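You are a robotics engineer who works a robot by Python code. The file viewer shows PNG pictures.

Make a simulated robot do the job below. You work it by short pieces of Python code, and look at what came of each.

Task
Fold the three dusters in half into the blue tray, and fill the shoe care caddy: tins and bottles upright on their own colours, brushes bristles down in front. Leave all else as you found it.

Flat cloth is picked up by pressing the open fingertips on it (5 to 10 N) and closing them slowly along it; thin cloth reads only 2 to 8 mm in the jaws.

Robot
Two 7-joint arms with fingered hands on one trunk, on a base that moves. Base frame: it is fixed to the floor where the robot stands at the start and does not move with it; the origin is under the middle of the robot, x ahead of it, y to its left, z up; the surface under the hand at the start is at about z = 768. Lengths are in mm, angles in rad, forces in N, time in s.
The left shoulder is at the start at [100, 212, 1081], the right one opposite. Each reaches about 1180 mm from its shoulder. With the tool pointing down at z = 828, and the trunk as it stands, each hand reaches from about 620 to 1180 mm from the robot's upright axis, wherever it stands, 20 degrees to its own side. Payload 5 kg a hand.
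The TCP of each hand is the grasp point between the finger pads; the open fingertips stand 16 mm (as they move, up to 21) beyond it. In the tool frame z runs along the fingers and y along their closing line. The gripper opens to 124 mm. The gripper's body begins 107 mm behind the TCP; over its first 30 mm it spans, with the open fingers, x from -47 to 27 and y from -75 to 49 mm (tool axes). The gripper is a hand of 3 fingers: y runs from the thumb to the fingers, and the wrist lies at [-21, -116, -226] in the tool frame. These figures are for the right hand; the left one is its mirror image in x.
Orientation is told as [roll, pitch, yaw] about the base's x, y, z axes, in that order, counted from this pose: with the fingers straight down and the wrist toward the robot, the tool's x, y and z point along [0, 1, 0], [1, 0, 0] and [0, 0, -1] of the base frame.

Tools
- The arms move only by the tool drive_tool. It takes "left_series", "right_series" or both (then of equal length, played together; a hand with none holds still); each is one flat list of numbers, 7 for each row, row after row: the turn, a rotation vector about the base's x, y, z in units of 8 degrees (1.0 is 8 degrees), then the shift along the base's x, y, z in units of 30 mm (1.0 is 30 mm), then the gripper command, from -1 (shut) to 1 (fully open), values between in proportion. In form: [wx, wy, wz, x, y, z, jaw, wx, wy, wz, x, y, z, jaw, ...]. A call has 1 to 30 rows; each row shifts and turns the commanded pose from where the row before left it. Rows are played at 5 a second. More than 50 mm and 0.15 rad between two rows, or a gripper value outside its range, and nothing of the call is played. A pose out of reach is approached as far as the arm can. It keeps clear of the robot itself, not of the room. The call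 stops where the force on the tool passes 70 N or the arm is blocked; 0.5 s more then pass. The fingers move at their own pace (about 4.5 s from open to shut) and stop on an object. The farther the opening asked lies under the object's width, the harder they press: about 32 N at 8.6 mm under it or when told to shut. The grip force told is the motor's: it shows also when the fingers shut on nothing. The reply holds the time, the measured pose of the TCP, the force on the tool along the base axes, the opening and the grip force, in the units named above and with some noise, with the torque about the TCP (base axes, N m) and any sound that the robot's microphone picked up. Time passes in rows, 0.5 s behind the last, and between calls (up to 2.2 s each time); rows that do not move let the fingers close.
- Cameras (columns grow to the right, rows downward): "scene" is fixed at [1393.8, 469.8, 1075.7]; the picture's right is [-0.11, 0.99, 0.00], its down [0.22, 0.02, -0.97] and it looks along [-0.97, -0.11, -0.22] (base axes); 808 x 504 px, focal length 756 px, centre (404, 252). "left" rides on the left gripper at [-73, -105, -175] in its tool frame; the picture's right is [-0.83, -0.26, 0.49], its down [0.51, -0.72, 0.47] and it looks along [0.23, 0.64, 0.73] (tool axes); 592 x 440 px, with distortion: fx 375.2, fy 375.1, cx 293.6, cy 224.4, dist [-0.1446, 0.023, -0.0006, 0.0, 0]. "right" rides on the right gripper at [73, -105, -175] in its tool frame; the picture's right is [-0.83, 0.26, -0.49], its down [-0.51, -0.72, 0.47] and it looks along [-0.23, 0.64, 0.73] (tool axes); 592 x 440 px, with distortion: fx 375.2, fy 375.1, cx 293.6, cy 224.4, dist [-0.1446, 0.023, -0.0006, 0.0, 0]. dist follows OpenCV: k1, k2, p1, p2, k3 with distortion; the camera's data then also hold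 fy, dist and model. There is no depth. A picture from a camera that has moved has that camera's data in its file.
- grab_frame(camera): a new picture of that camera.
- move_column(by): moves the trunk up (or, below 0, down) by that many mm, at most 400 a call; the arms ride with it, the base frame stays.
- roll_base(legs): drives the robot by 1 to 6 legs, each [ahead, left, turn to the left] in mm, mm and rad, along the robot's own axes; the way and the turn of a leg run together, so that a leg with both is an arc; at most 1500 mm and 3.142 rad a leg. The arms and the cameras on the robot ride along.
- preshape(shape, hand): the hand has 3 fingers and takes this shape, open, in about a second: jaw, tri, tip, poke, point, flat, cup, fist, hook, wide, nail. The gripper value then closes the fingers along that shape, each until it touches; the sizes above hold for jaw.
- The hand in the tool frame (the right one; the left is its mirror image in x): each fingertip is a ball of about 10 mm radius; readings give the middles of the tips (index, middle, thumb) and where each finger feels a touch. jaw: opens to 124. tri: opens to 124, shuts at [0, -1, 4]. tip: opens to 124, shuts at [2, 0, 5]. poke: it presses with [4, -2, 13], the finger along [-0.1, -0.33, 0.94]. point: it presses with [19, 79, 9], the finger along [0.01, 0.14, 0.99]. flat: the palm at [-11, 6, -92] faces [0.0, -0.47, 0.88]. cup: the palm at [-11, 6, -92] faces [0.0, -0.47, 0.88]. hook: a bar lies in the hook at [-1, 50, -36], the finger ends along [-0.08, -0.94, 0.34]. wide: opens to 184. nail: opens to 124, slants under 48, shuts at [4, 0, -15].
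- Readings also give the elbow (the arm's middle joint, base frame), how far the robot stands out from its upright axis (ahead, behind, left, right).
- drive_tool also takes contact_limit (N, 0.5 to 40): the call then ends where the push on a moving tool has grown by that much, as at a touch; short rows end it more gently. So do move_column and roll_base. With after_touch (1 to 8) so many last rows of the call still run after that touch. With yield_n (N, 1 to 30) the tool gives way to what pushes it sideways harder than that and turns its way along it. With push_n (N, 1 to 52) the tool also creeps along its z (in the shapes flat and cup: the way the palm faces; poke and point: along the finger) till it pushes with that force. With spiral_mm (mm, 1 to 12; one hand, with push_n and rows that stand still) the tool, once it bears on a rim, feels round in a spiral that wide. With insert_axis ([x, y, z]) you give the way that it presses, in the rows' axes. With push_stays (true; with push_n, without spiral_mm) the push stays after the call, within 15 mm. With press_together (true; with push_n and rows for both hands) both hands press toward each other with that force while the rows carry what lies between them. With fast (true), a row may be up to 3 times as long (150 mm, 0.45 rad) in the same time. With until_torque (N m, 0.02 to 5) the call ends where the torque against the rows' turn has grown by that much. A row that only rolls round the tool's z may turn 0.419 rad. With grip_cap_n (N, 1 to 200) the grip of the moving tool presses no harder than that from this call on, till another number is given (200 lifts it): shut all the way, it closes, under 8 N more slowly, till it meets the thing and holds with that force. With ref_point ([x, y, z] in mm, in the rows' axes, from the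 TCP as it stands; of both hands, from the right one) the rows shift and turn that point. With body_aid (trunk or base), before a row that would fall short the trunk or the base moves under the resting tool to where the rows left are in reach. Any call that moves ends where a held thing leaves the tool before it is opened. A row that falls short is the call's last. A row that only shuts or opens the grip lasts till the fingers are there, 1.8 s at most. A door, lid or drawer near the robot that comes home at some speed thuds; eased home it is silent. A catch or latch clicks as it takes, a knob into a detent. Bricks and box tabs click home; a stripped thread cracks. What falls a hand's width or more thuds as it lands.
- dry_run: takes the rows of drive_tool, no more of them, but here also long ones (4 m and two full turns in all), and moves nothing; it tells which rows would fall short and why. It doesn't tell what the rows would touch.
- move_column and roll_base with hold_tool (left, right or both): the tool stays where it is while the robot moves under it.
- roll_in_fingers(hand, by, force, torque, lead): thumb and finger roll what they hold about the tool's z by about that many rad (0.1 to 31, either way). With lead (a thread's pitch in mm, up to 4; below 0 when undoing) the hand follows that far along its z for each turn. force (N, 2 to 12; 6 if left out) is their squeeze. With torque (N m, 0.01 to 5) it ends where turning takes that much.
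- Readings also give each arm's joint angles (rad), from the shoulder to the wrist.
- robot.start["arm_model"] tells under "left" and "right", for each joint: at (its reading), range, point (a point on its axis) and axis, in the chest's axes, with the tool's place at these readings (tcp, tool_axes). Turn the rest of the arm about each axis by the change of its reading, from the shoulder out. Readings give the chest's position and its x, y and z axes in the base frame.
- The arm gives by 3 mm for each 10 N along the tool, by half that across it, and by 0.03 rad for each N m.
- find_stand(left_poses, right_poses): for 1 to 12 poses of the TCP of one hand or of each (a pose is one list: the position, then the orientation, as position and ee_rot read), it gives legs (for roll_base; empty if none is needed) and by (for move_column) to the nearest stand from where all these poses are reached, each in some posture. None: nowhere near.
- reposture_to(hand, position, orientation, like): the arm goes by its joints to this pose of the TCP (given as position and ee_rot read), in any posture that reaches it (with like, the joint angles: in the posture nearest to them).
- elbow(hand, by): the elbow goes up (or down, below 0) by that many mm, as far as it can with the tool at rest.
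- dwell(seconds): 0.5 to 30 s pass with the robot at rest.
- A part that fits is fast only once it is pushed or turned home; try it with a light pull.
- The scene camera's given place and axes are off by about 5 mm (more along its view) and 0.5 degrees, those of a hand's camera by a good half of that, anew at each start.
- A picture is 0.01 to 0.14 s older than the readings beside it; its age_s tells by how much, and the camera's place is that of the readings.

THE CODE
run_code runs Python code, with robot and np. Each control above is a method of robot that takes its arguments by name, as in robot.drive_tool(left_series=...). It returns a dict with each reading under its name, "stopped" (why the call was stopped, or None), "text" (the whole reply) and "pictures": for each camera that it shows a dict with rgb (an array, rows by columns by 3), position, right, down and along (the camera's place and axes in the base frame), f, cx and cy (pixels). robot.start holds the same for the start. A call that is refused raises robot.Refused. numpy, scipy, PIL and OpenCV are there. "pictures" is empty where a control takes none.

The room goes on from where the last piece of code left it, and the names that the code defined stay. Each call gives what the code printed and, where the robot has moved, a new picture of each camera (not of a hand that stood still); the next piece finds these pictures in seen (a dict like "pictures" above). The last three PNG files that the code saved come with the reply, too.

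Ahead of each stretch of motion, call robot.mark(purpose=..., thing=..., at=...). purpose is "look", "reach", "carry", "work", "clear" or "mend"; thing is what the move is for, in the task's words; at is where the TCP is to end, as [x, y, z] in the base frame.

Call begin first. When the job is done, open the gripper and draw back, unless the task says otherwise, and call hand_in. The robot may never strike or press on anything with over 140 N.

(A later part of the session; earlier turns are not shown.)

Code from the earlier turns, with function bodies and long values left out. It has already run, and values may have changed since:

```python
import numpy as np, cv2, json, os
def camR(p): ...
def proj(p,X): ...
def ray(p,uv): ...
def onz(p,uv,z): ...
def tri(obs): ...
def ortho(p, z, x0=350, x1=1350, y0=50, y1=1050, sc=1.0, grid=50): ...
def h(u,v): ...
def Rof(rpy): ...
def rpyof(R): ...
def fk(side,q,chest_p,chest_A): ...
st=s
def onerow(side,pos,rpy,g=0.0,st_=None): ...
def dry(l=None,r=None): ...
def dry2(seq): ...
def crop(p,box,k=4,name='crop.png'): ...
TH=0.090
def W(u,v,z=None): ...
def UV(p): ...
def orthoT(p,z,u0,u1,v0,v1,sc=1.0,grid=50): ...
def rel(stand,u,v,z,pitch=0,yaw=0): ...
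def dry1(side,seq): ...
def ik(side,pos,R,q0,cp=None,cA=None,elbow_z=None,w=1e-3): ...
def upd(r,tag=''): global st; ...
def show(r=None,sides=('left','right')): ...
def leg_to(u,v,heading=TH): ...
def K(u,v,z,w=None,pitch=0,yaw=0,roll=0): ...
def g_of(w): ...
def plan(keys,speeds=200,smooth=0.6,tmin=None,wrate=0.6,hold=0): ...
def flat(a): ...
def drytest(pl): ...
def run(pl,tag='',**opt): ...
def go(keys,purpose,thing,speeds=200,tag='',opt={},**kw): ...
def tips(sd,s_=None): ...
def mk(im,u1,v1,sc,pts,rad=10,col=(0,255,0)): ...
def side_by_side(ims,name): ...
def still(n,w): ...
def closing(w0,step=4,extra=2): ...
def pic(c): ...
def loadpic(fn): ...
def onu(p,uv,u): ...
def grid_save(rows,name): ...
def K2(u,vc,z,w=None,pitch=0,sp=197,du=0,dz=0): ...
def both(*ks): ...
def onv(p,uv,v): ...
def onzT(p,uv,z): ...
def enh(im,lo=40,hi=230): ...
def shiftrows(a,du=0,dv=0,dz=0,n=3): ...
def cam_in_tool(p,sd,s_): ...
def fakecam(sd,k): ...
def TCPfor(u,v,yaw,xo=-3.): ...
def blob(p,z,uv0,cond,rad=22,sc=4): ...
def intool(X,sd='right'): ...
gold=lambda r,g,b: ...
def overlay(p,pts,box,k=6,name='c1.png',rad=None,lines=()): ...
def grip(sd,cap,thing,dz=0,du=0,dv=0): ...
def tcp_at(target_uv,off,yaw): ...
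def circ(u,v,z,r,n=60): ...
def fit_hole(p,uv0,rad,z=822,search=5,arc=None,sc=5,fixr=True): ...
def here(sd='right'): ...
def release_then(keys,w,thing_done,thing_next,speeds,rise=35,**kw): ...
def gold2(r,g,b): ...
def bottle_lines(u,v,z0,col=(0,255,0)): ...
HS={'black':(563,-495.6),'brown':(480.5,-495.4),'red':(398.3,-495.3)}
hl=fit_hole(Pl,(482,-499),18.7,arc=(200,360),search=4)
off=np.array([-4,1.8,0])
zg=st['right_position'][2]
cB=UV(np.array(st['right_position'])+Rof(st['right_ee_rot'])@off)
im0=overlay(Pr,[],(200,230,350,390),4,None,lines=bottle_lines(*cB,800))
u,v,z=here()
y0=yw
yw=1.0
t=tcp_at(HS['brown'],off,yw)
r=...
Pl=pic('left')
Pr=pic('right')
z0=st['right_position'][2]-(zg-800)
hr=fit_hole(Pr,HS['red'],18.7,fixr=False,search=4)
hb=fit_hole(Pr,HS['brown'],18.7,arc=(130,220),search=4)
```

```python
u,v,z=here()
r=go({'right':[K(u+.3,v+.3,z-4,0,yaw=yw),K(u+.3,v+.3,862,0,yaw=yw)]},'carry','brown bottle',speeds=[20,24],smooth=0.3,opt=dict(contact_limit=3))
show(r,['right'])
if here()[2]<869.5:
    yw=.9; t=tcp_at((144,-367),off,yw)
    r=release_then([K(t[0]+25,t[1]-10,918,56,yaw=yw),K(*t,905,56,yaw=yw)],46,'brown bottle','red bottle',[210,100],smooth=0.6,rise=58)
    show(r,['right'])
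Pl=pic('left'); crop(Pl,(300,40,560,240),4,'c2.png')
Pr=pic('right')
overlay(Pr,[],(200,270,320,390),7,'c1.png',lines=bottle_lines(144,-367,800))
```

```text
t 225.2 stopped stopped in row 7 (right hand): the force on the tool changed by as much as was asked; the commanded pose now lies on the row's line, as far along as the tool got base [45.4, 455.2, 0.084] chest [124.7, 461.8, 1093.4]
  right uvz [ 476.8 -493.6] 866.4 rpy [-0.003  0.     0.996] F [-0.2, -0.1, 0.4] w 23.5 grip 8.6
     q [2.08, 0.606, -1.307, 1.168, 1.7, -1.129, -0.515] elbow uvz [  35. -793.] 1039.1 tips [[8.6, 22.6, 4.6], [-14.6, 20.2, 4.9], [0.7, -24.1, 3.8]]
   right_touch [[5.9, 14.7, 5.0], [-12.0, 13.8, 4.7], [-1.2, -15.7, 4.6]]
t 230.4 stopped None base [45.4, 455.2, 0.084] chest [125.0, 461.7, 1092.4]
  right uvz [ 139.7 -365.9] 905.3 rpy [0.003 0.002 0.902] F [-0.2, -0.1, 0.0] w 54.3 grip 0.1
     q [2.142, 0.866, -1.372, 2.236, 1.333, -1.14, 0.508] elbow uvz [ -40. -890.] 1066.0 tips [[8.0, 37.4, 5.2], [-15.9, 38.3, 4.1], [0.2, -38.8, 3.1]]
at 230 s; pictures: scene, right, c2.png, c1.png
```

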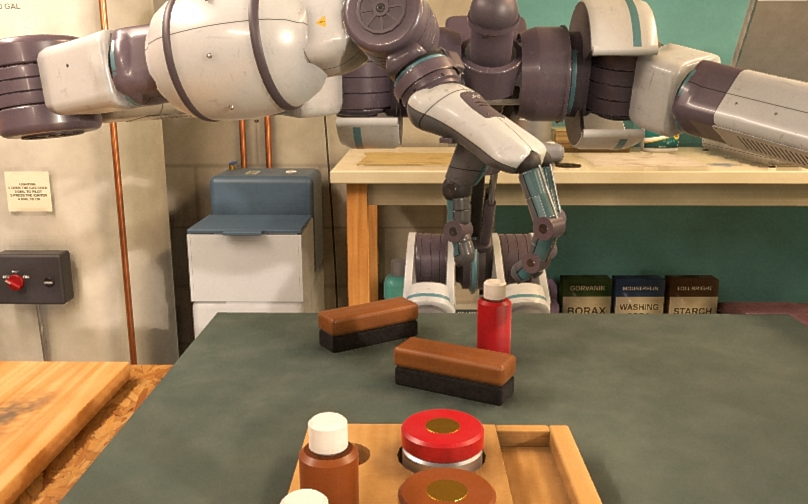

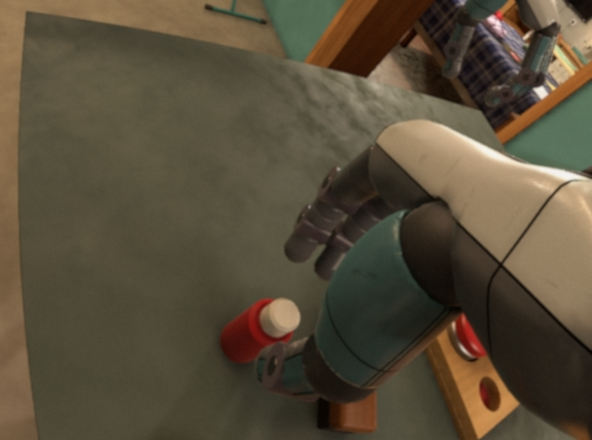

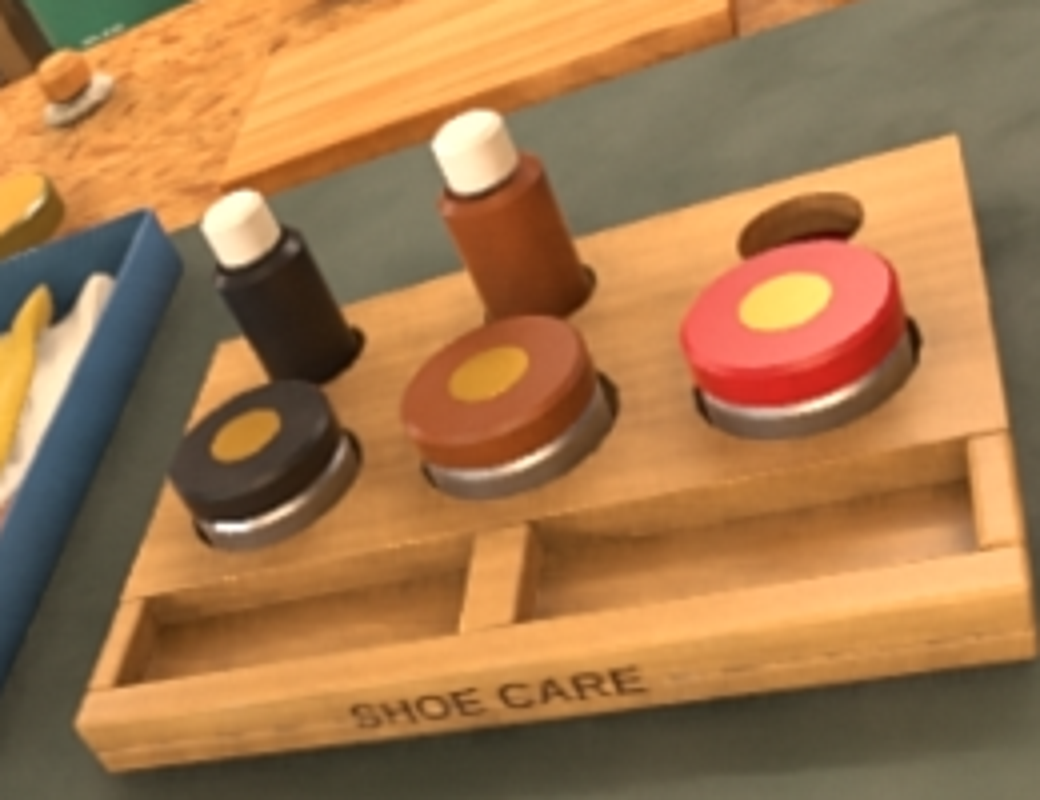

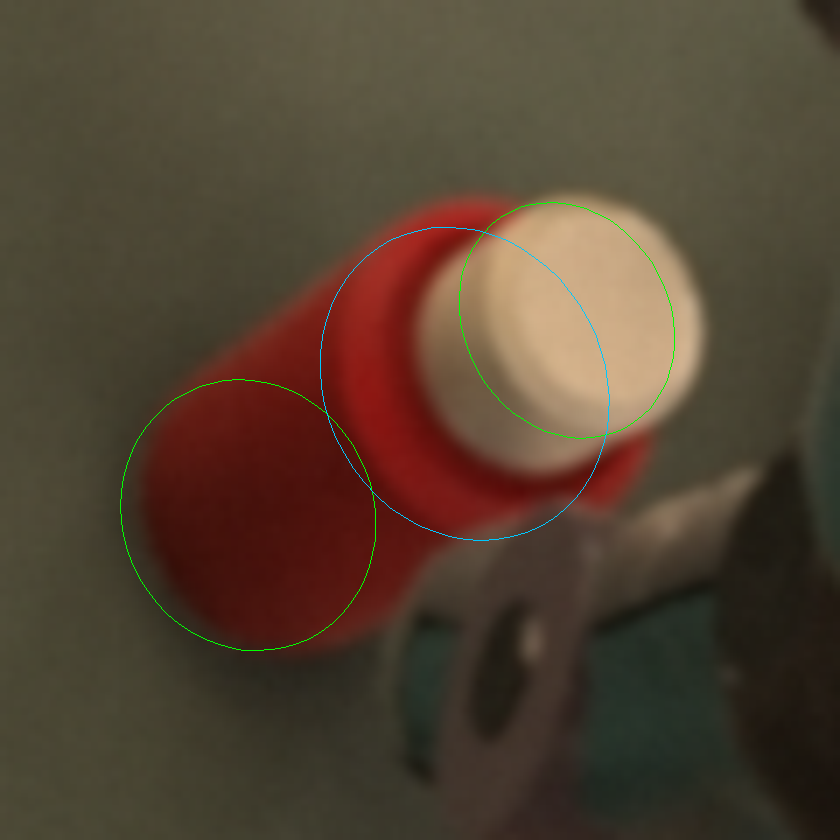

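```python
q=proj(Pr,W(144,-367,878))[0]+np.array([22,-6])/7; cR=onzT(Pr,q,878); print(cR)
t=tcp_at(cR,off,yw)
r=go({'right':[K(*t,855.5,56,yaw=yw)]},'reach','red bottle',speeds=[70],smooth=0.4)
r=grip('right',10,'red bottle'); show(r,['right'])
assert 21<st['right_width']<33
Pr=pic('right'); zg=st['right_position'][2]
cB=UV(np.array(st['right_position'])+Rof(st['right_ee_rot'])@off)
im0=overlay(Pr,[],(200,230,350,390),4,None,lines=bottle_lines(*cB,800))
u,v,z=here(); y0=yw; yw=1.0; HS['red']=(398.7,-493.7); t=tcp_at(HS['red'],off,yw); print(t)
r=go({'right':[K(u+2,v-1,912,0,yaw=y0),K(t[0]-10,t[1]+2,912,0,yaw=yw),K(*t,886,0,yaw=yw)]},'carry','red bottle',speeds=[110,200,90],smooth=0.6)
show(r,['right'])
Pl=pic('left'); Pr=pic('right')
z0=st['right_position'][2]-(zg-800)
hb=fit_hole(Pr,HS['red'],18.7,arc=(130,220),search=4); print('red small R',hb)
side_by_side([im0,overlay(Pr,[],(200,230,350,390),5,None,lines=bottle_lines(*HS['red'],z0)+[(circ(*HS['red'],822,18.7),(255,0,0))]),
              overlay(Pl,[],(455,20,535,120),7,None,lines=bottle_lines(399.5,-499.5,z0)+[(circ(399.5,-499.5,822,18.7),(255,0,0))])],'c1.png')
```

```text
[ 146.4 -366.9]
t 234.0 stopped None base [45.4, 455.2, 0.084] chest [124.7, 461.6, 1093.7]
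  right uvz [ 142.1 -365.5] 855.6 rpy [0.002 0.002 0.902] F [-0.3, -0.1, 0.3] w 25.1 grip 6.7
     q [2.07, 0.869, -1.417, 2.236, 1.234, -1.087, 0.511] elbow uvz [ -43. -891.] 1042.0 tips [[9.3, 21.5, 4.9], [-16.2, 20.6, 4.7], [0.0, -24.8, 2.5]]
   left_mean force [0.25, 0.23, -0.14]
   right_mean force [-0.19, -0.04, 0.16]
   right_touch [[4.7, 14.1, 4.5], [-10.7, 14.4, 4.9], [0.0, -16.6, 2.3]]
[ 394.36157191 -493.05343855]
t 237.2 stopped None base [45.4, 455.2, 0.084] chest [124.9, 461.6, 1093.4]
  right uvz [ 394.4 -493.1] 885.3 rpy [ 0.    -0.004  0.999] F [0.0, 0.1, -0.6] w 25.4 grip 7.1
     q [2.086, 0.766, -1.323, 1.487, 1.672, -1.108, -0.337] elbow uvz [  -9. -856.] 1046.1 tips [[8.0, 19.6, 3.8], [-16.5, 19.3, 4.5], [-0.4, -24.9, 4.1]]
   right_touch [[5.3, 13.6, 3.2], [-12.3, 13.6, 3.9], [0.5, -16.5, 2.8]]
red small R (array([ 399.3, -494. ,   18.7]), 23, 23)
at 237 s; pictures: scene, right, c1.png
```

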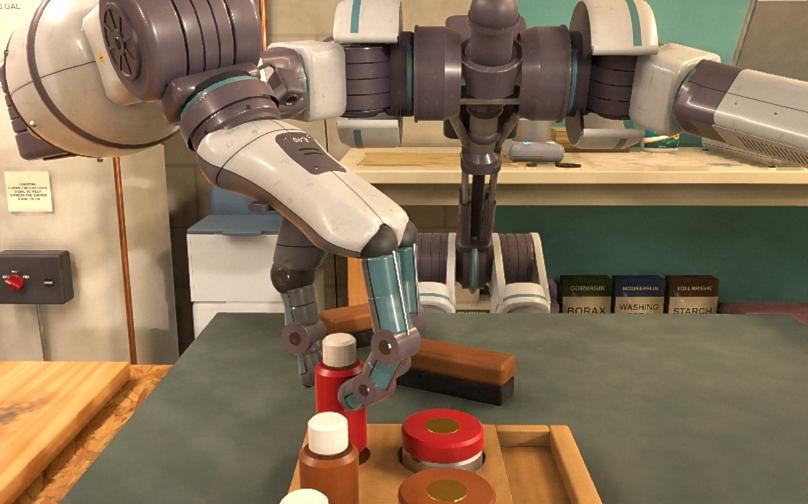

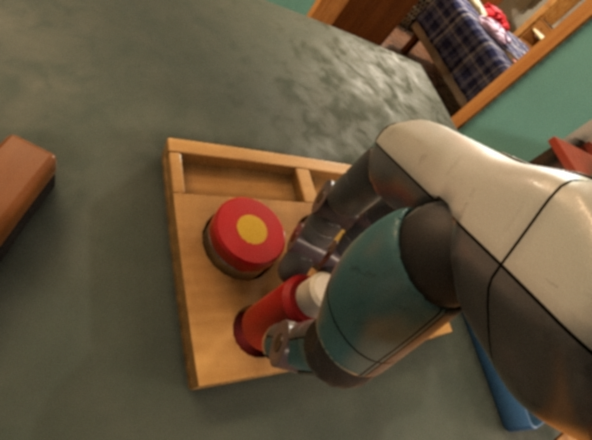

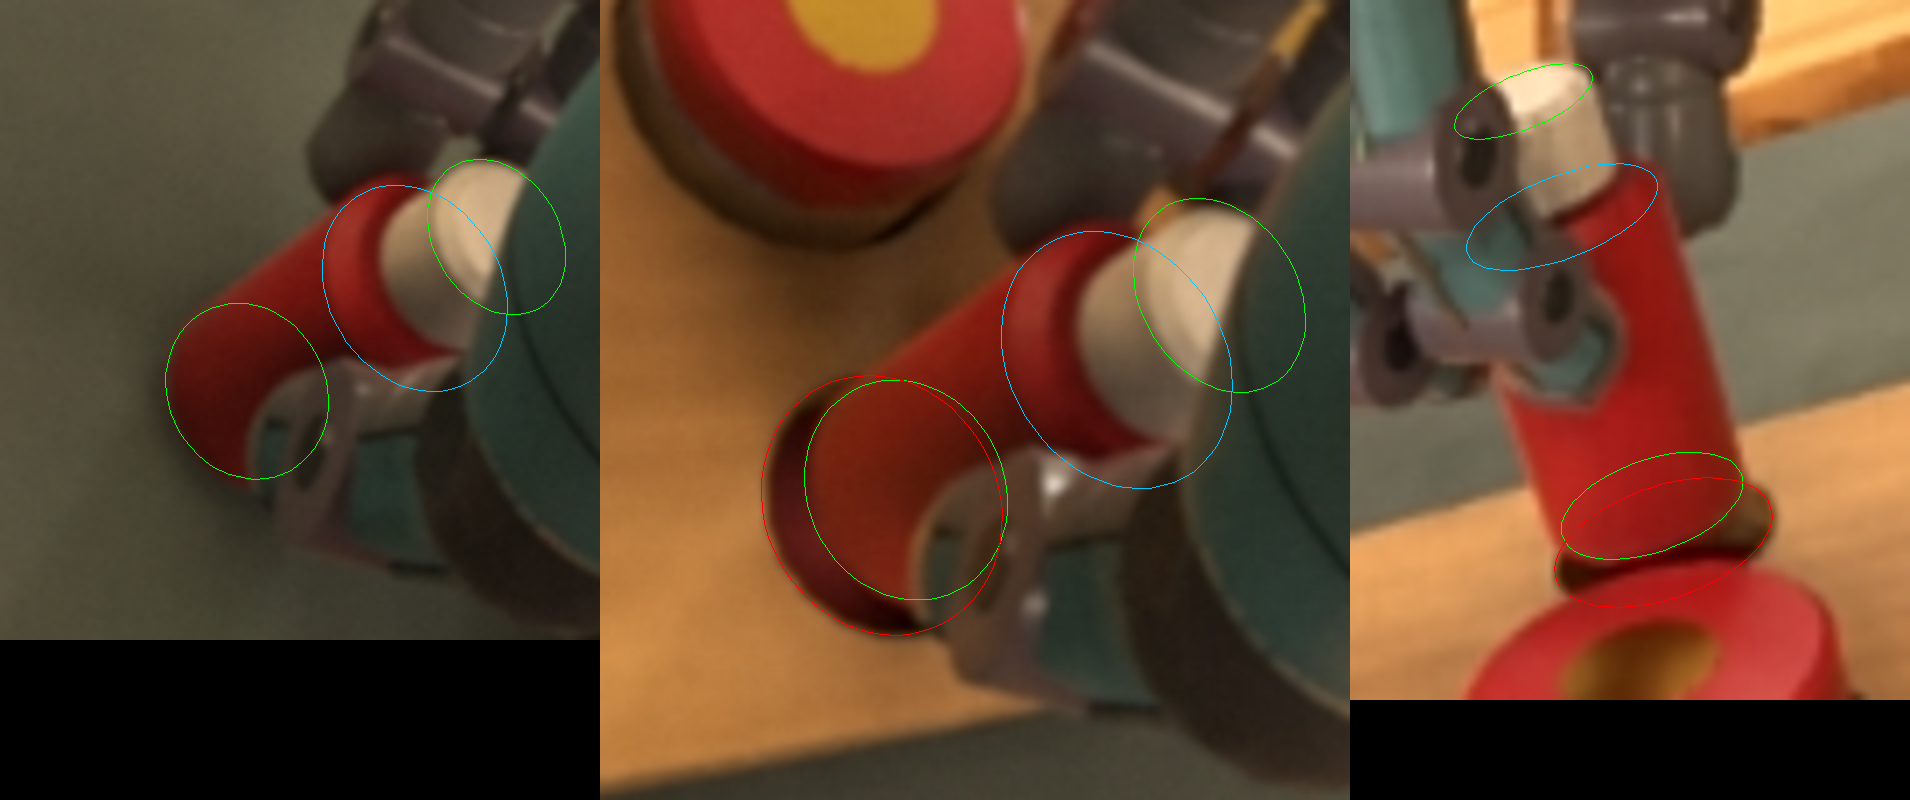

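```python
u,v,z=here()
r=go({'right':[K(u,v-.2,z-4,0,yaw=yw),K(u,v-.2,861,0,yaw=yw)]},'carry','red bottle',speeds=[20,24],smooth=0.3,opt=dict(contact_limit=3))
show(r,['right'])
ROLL=-.13
print('far slot',drytest(plan({'right':[K(440,-380,930,0,yaw=1.4,roll=ROLL),K(530.5,-361.5,885,0,yaw=np.pi/2,roll=ROLL),K(530.5,-361.5,843,0,yaw=np.pi/2,roll=ROLL)]},200)))
if here()[2]<869:
    yw=np.radians(33.2); t=tcp_at((100.5,-497.5),[-14,0,0],yw)
    r=release_then([K(t[0]+25,t[1],912,58,yaw=yw,roll=ROLL),K(*t,882,58,yaw=yw,roll=ROLL)],46,'red bottle','brush',[210,100],smooth=0.6,rise=58)
    show(r,['right'])
Pl=pic('left'); crop(Pl,(300,20,560,240),4,'c2.png')
Pr=pic('right')
orthoT(Pr,835,20,200,-590,-410,5,grid=10).save('both.png')
```

```text
t 239.2 stopped stopped in row 7 (right hand): the force on the tool changed by as much as was asked; the commanded pose now lies on the row's line, as far along as the tool got base [45.4, 455.2, 0.084] chest [124.7, 461.6, 1093.4]
  right uvz [ 394.5 -493.2] 865.7 rpy [-0.002 -0.004  0.999] F [-0.1, 0.1, 0.1] w 25.9 grip 7.5
     q [2.056, 0.766, -1.321, 1.489, 1.656, -1.087, -0.342] elbow uvz [ -10. -856.] 1034.9 tips [[8.7, 19.6, 3.7], [-16.5, 19.3, 4.5], [-0.2, -25.3, 3.2]]
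   right_touch [[5.0, 13.1, 3.8], [-10.5, 13.5, 4.0], [-0.2, -16.8, 2.9]]
far slot every row is in reach
t 243.7 stopped None base [45.4, 455.2, 0.084] chest [124.7, 461.6, 1093.4]
  right uvz [  92.9 -486.7] 882.6 rpy [-0.126  0.002  0.585] F [0.0, 0.1, -0.1] w 55.9 grip 0.2
     q [2.115, 1.127, -1.388, 2.48, 1.093, -1.276, 0.773] elbow uvz [-140. -965.] 1065.9 tips [[9.1, 38.3, 5.6], [-15.2, 38.7, 5.1], [-0.1, -39.9, 3.9]]
at 244 s; pictures: scene, right, c2.png, both.png
```

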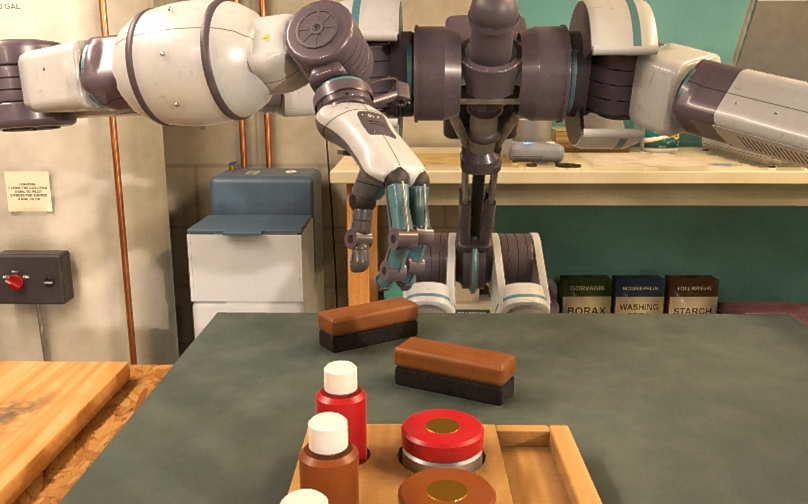

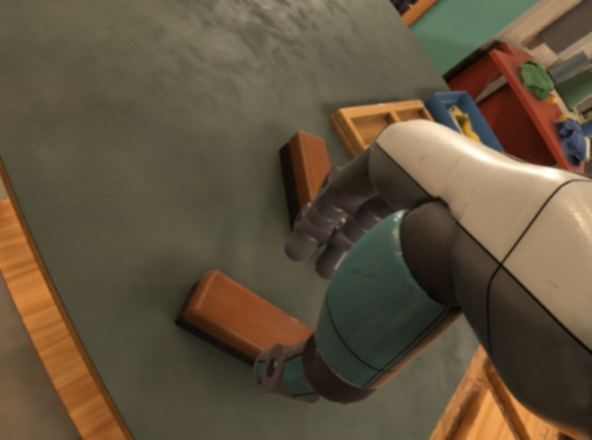

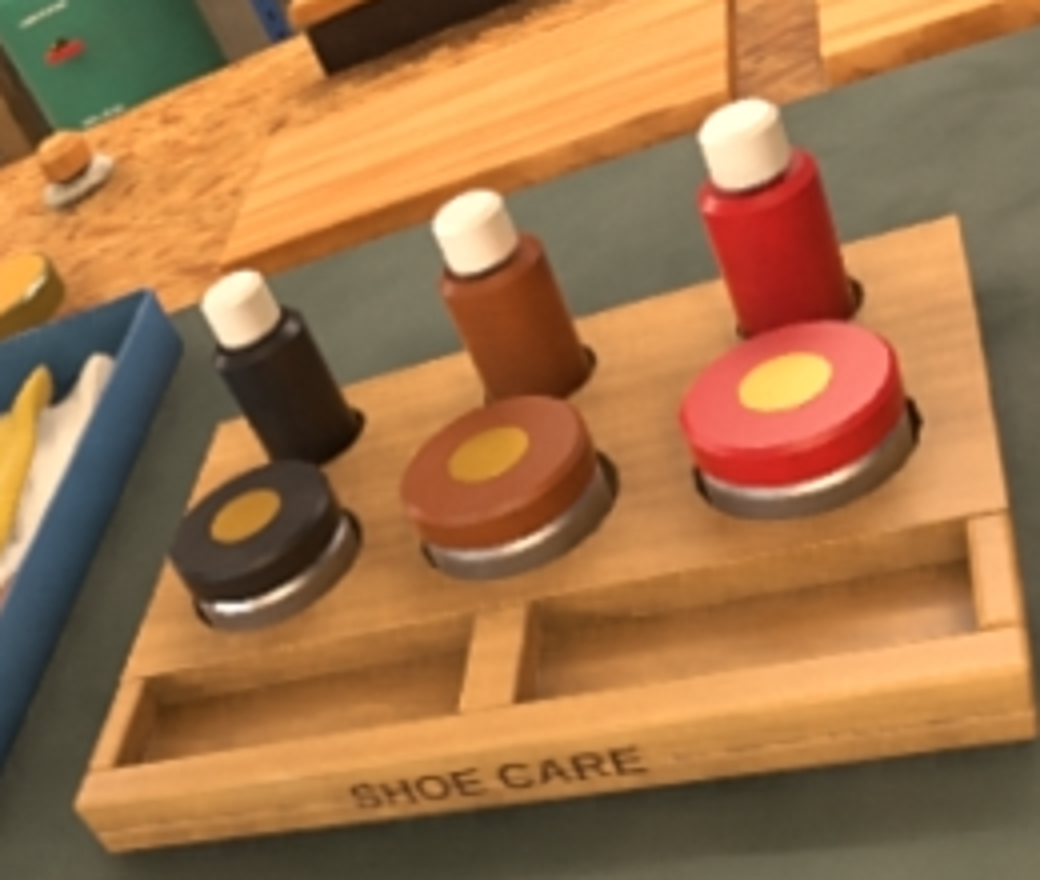

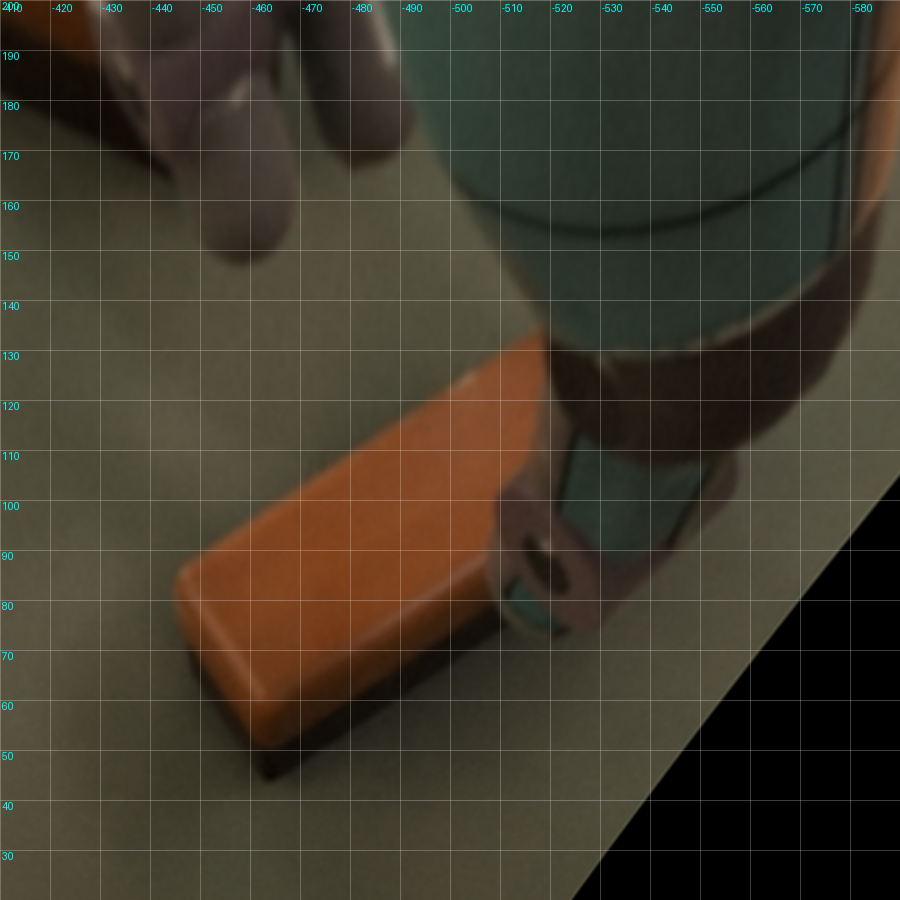

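```python
def box_lines(u,v,ang,z0,col=(0,255,0),Lh=52.3,Wh=16):
    a=np.array([np.cos(ang),np.sin(ang)]); b=np.array([-a[1],a[0]]); out=[]
    for z,dl,cl in ((z0+33.5,0,col),(z0,1,(0,200,255))):
        c=[np.array([u,v])+sa*(Lh-dl)*a+sb*(Wh-dl)*b for sa,sb in ((1,1),(1,-1),(-1,-1),(-1,1),(1,1))]
        out.append((np.array([W(*x,z) for x in c]),cl))
    return out
yw=np.radians(33.6); t=tcp_at((101,-496.5),[-14,1,0],yw)
r=go({'right':[K(*t,835.5,54,yaw=yw,roll=ROLL)]},'reach','brush',speeds=[70],smooth=0.4)
r=grip('right',12,'brush'); show(r,['right'])
Pr=pic('right'); Ps=pic('scene')
side_by_side([overlay(Pr,[],(150,200,350,390),5,None,lines=box_lines(101,-496.5,yw-np.pi/2,800)),overlay(Ps,[],(300,260,440,370),6,None,lines=box_lines(101,-494,yw-np.pi/2,800))],'c1.png')
```

```text
t 247.0 stopped None base [45.4, 455.2, 0.084] chest [124.8, 461.6, 1093.4]
  right uvz [  92.5 -485. ] 834.5 rpy [-0.136  0.004  0.585] F [-0.2, 0.1, 0.2] w 31.1 grip 12.5
     q [2.021, 1.121, -1.429, 2.485, 0.956, -1.246, 0.798] elbow uvz [-140. -963.] 1043.1 tips [[9.1, 25.5, 5.2], [-15.5, 25.5, 4.3], [0.6, -26.7, 3.1]]
   left_mean force [0.12, 0.14, -0.05]
   right_mean force [-0.26, 0.02, 0.16]
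   right_touch [[9.1, 17.2, 5.1], [-16.1, 17.4, 4.8], [0.6, -18.6, 4.0]]
at 247 s; pictures: scene, right, c1.png
```

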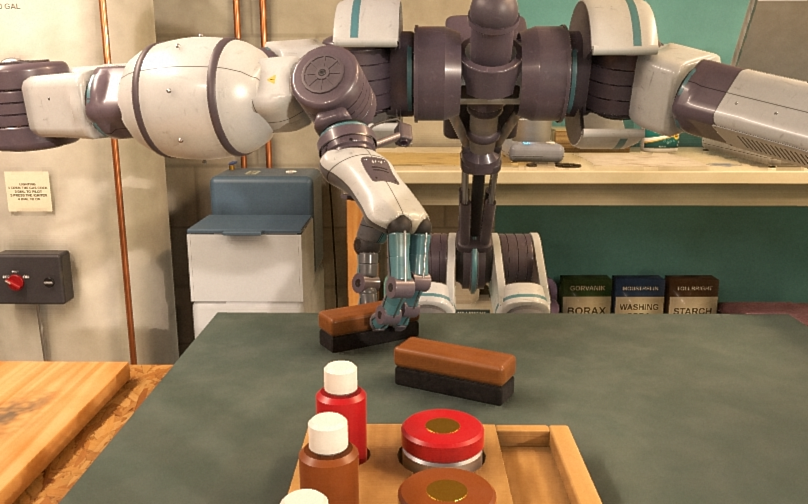

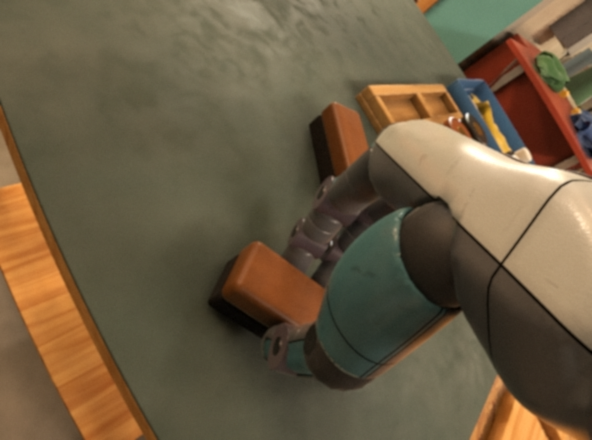

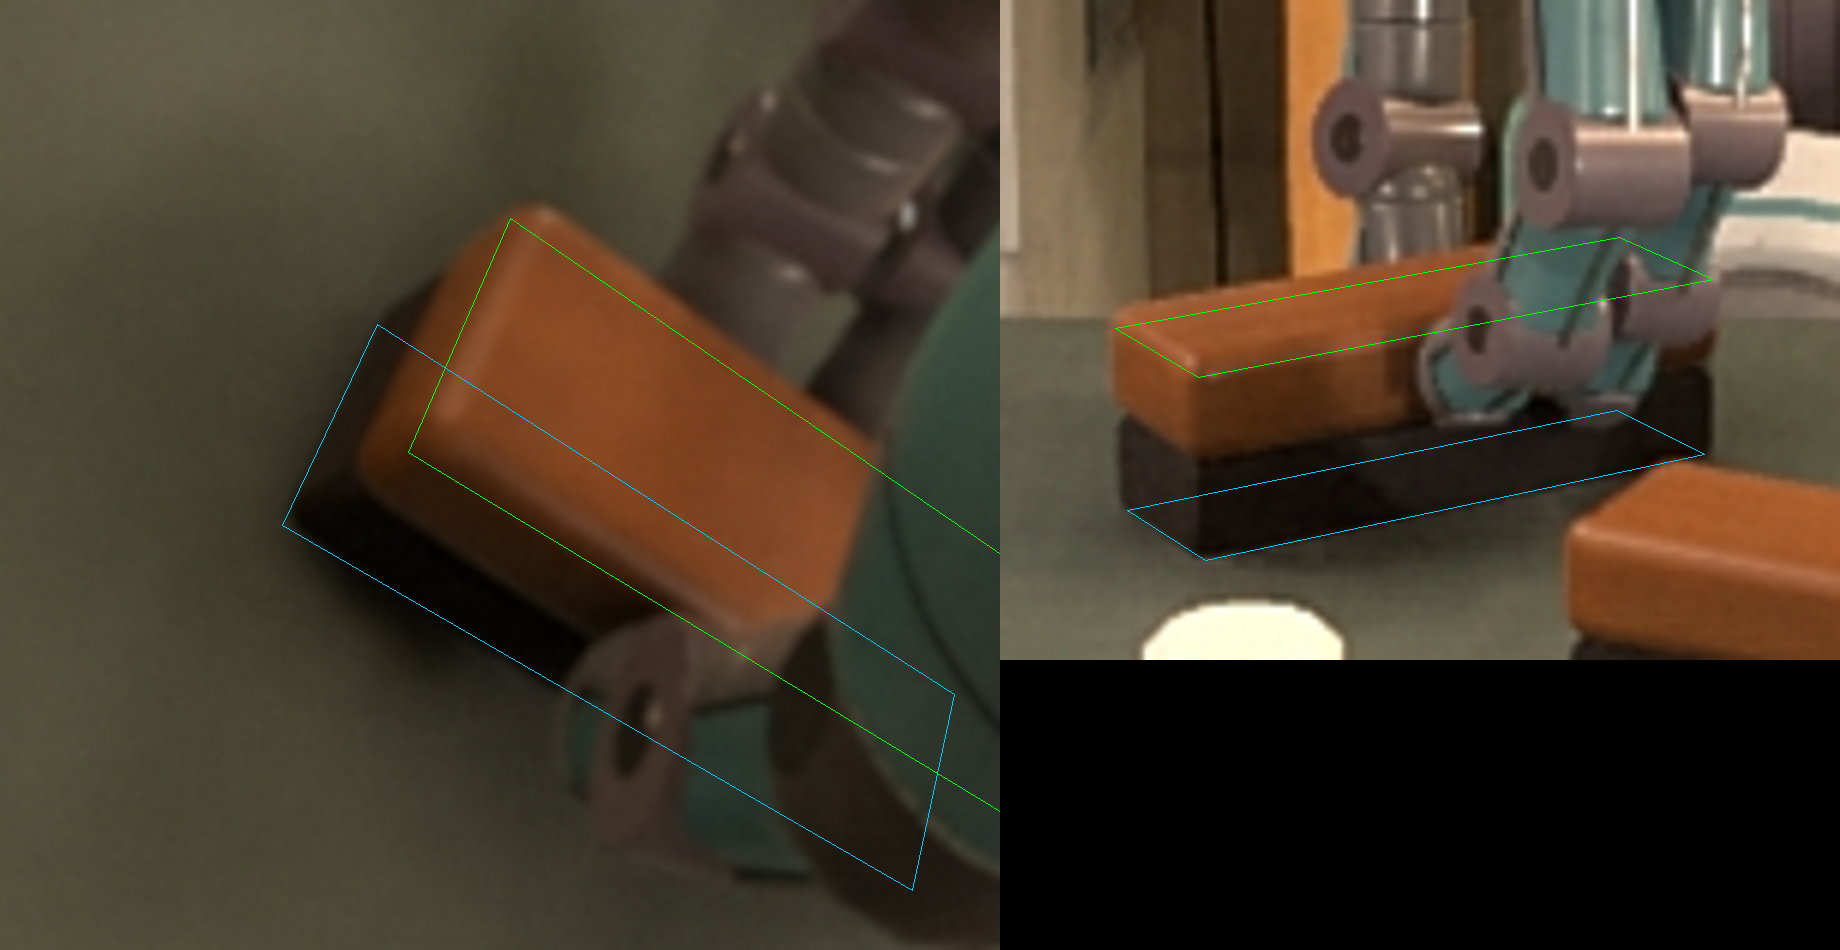

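```python
u,v,z=here(); zg=z; rl=st['right_ee_rot'][0]; y0=st['right_ee_rot'][2]-TH; yw=np.pi/2
r=go({'right':[K(u+2,v,893,0,yaw=y0,roll=rl),K(320,-390,898,0,yaw=1.25,roll=rl),K(515,-363,893,0,yaw=yw,roll=rl),K(530.1,-362.8,866,0,yaw=yw,roll=rl)]},'carry','brush',speeds=[110,200,200,80],smooth=0.6)
show(r,['right'])
Pl=pic('left'); Pr=pic('right'); z0=st['right_position'][2]-(zg-800)
def rect(u0,u1,v0,v1,z): return np.array([W(u0,v0,z),W(u1,v0,z),W(u1,v1,z),W(u0,v1,z),W(u0,v0,z)])
side_by_side([overlay(Pr,[],(130,180,350,390),4,None,lines=box_lines(544.5,-361.5,0,z0)+[(rect(488,601,-342,-381,822),(255,0,0))]),
              overlay(Pl,[],(295,100,455,240),6,None,lines=box_lines(545.5,-365,0,z0)+[(rect(489,602,-345.5,-384.5,822),(255,0,0))])],'c1.png')
orthoT(Pr,822,420,630,-470,-310,5,grid=10).save('both.png')
```

```text
t 251.1 stopped None base [45.4, 455.2, 0.084] chest [124.8, 461.8, 1092.9]
  right uvz [ 529.5 -362.6] 866.0 rpy [-0.133 -0.005  1.57 ] F [-0.3, 0.0, -0.5] w 29.4 grip 11.4
     q [2.129, 0.206, -1.267, 0.625, 1.861, -1.326, -1.269] elbow uvz [ 100. -614.] 1055.0 tips [[9.6, 24.0, 5.1], [-16.0, 24.3, 5.4], [-0.4, -27.7, 3.3]]
   right_touch [[9.1, 17.2, 4.4], [-15.4, 16.8, 5.4], [0.1, -18.4, 3.8]]
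at 251 s; pictures: scene, right, c1.png, both.png
```

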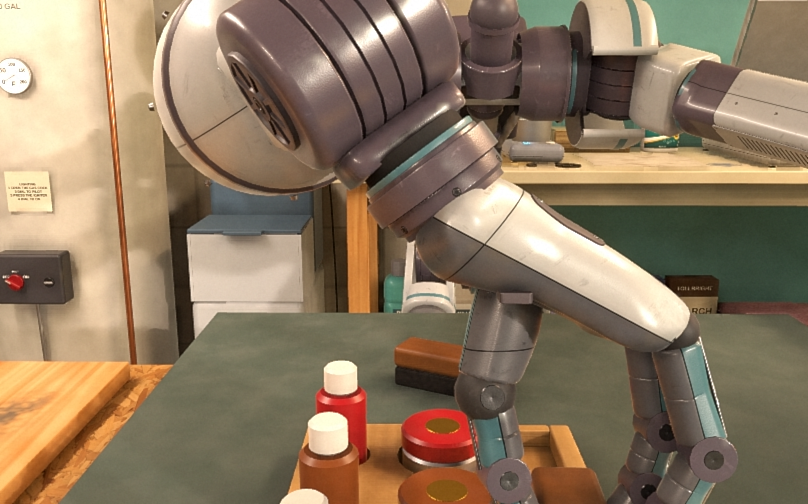

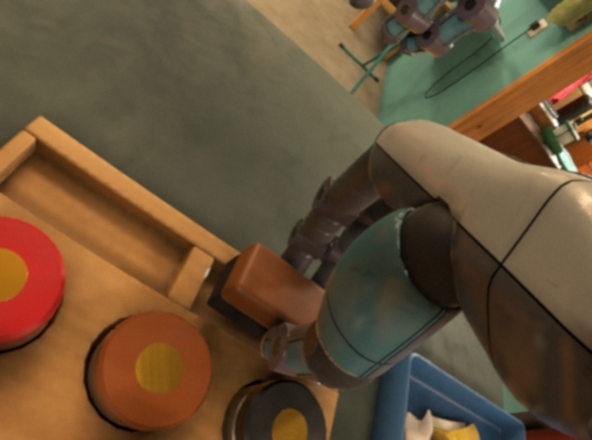

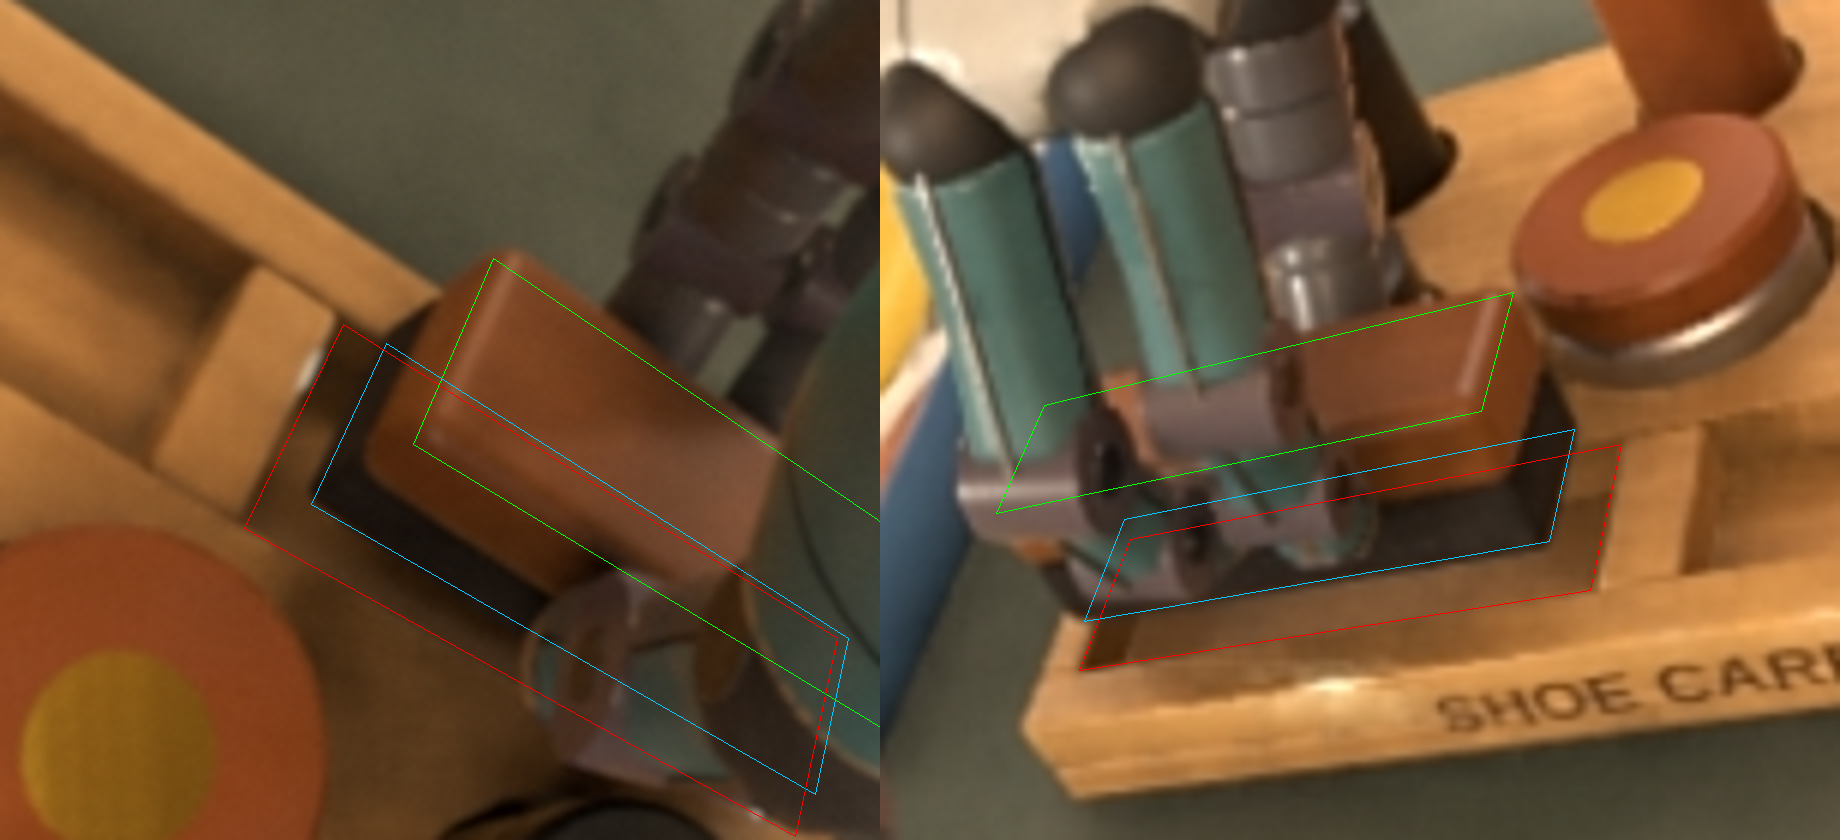

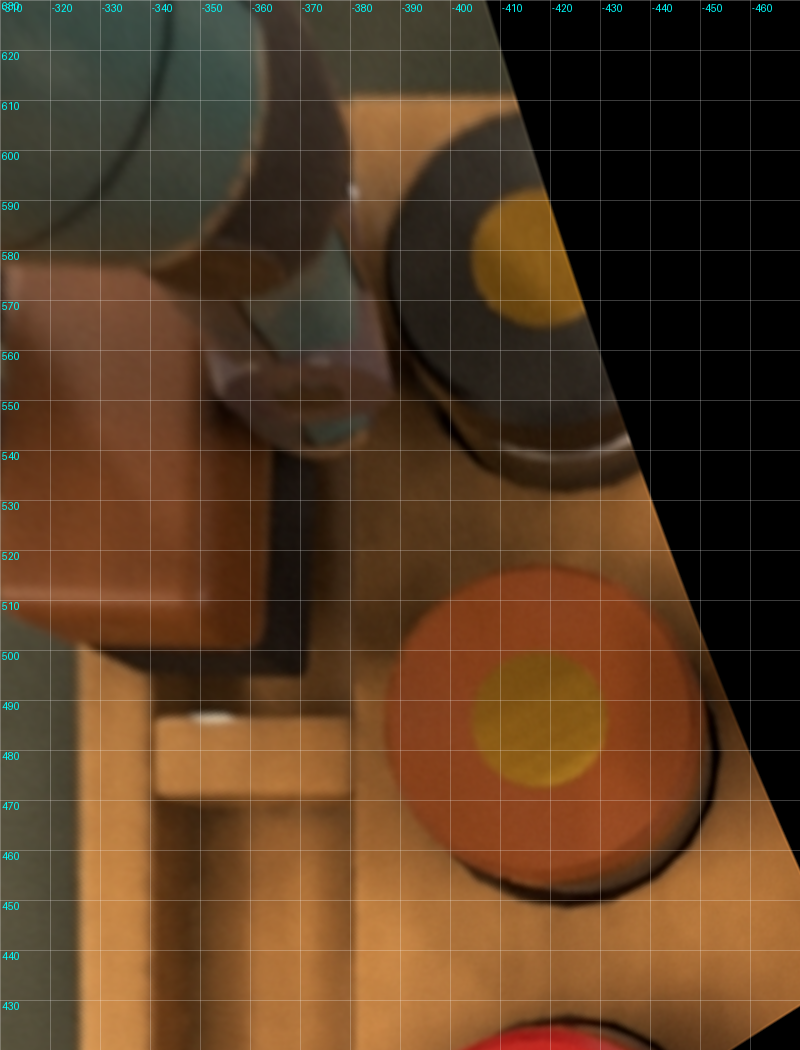

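```python
u,v,z=here(); yw=np.pi/2+.028
r=go({'right':[K(u-1,v+1,z-4,0,yaw=yw,roll=rl),K(u-1,v+1,840,0,yaw=yw,roll=rl)]},'carry','brush',speeds=[15,24],smooth=0.3,opt=dict(contact_limit=3))
show(r,['right'])
Pl=pic('left'); crop(Pl,(295,100,455,240),6,'c1.png')
```

```text
t 253.2 stopped stopped in row 8 (right hand): the force on the tool changed by as much as was asked; the commanded pose now lies on the row's line, as far along as the tool got base [45.4, 455.2, 0.084] chest [124.7, 461.8, 1092.9]
  right uvz [ 529.4 -362.2] 845.0 rpy [-0.135  0.002  1.599] F [-0.2, 0.0, 0.2] w 29.4 grip 12.2
     q [2.108, 0.188, -1.258, 0.595, 1.848, -1.332, -1.318] elbow uvz [ 101. -607.] 1044.9 tips [[9.6, 24.0, 5.1], [-16.0, 24.3, 5.4], [-0.4, -27.7, 3.3]]
   right_touch [[8.8, 17.1, 4.5], [-15.5, 16.0, 5.1], [-0.3, -19.6, 3.8]]
at 253 s; pictures: scene, right, c1.png
```

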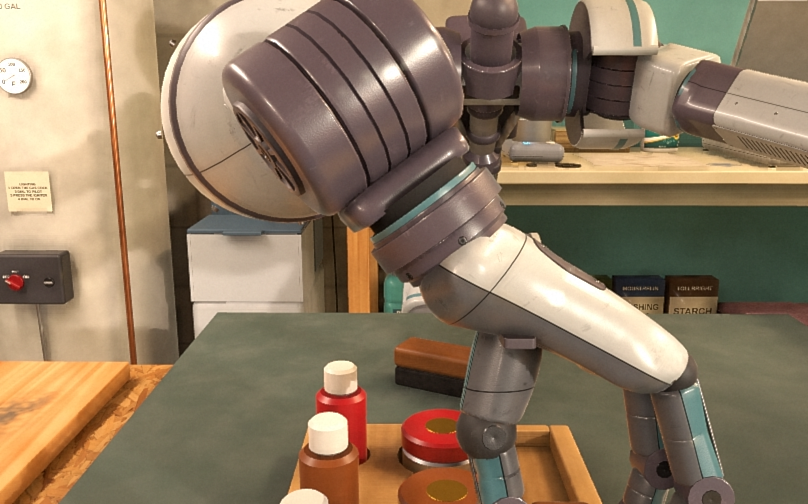

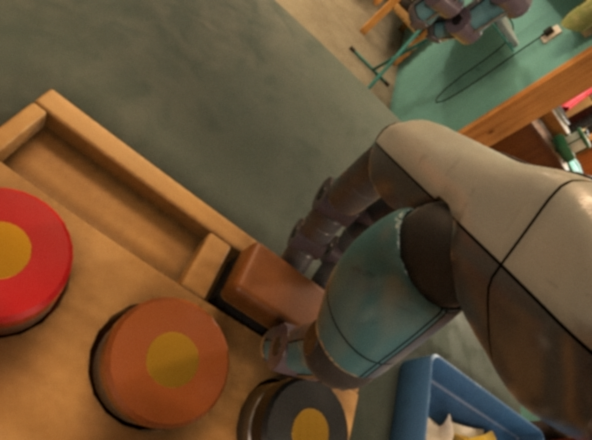

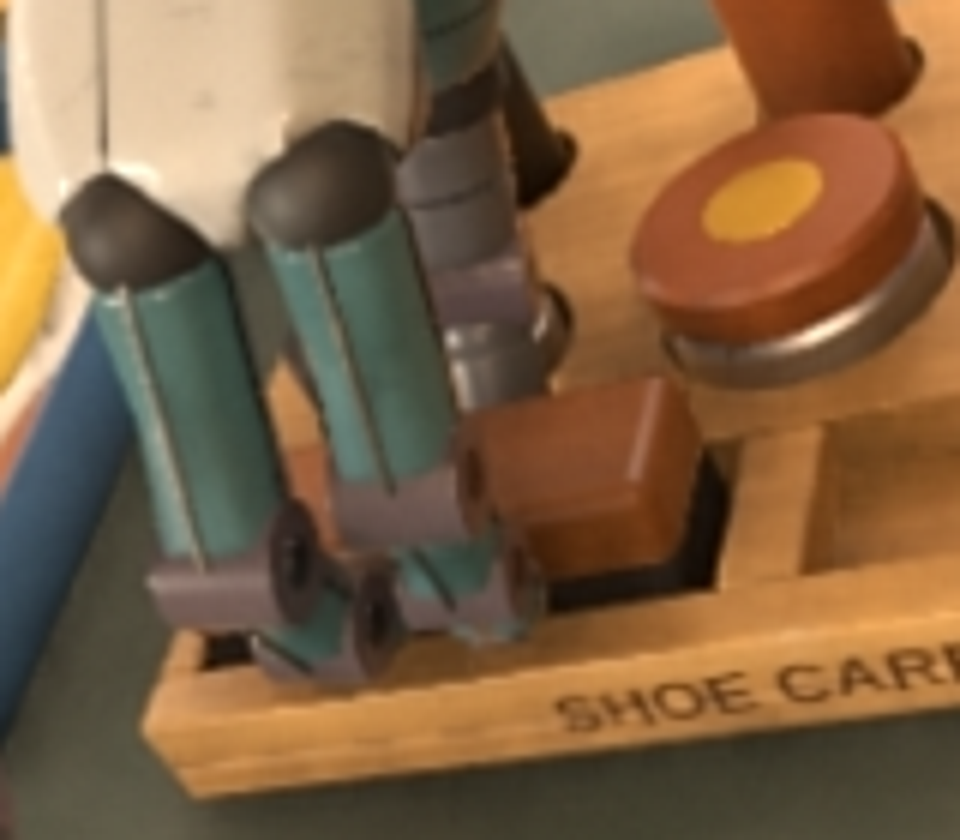

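```python
import inspect
print(here(), rl, yw)
p=pic('left'); crop(p,(300,20,560,240),4,'c.png')
p=pic('right'); crop(p,(0,0,592,440),2,'r.png')
p=pic('scene'); crop(p,(0,0,808,504),2,'s.png')
```

```text
(np.float64(529.3843783312973), np.float64(-362.24640782040325), np.float64(845.0)) -0.136 1.5987963267948966
at 253 s; pictures: c.png, r.png, s.png
```

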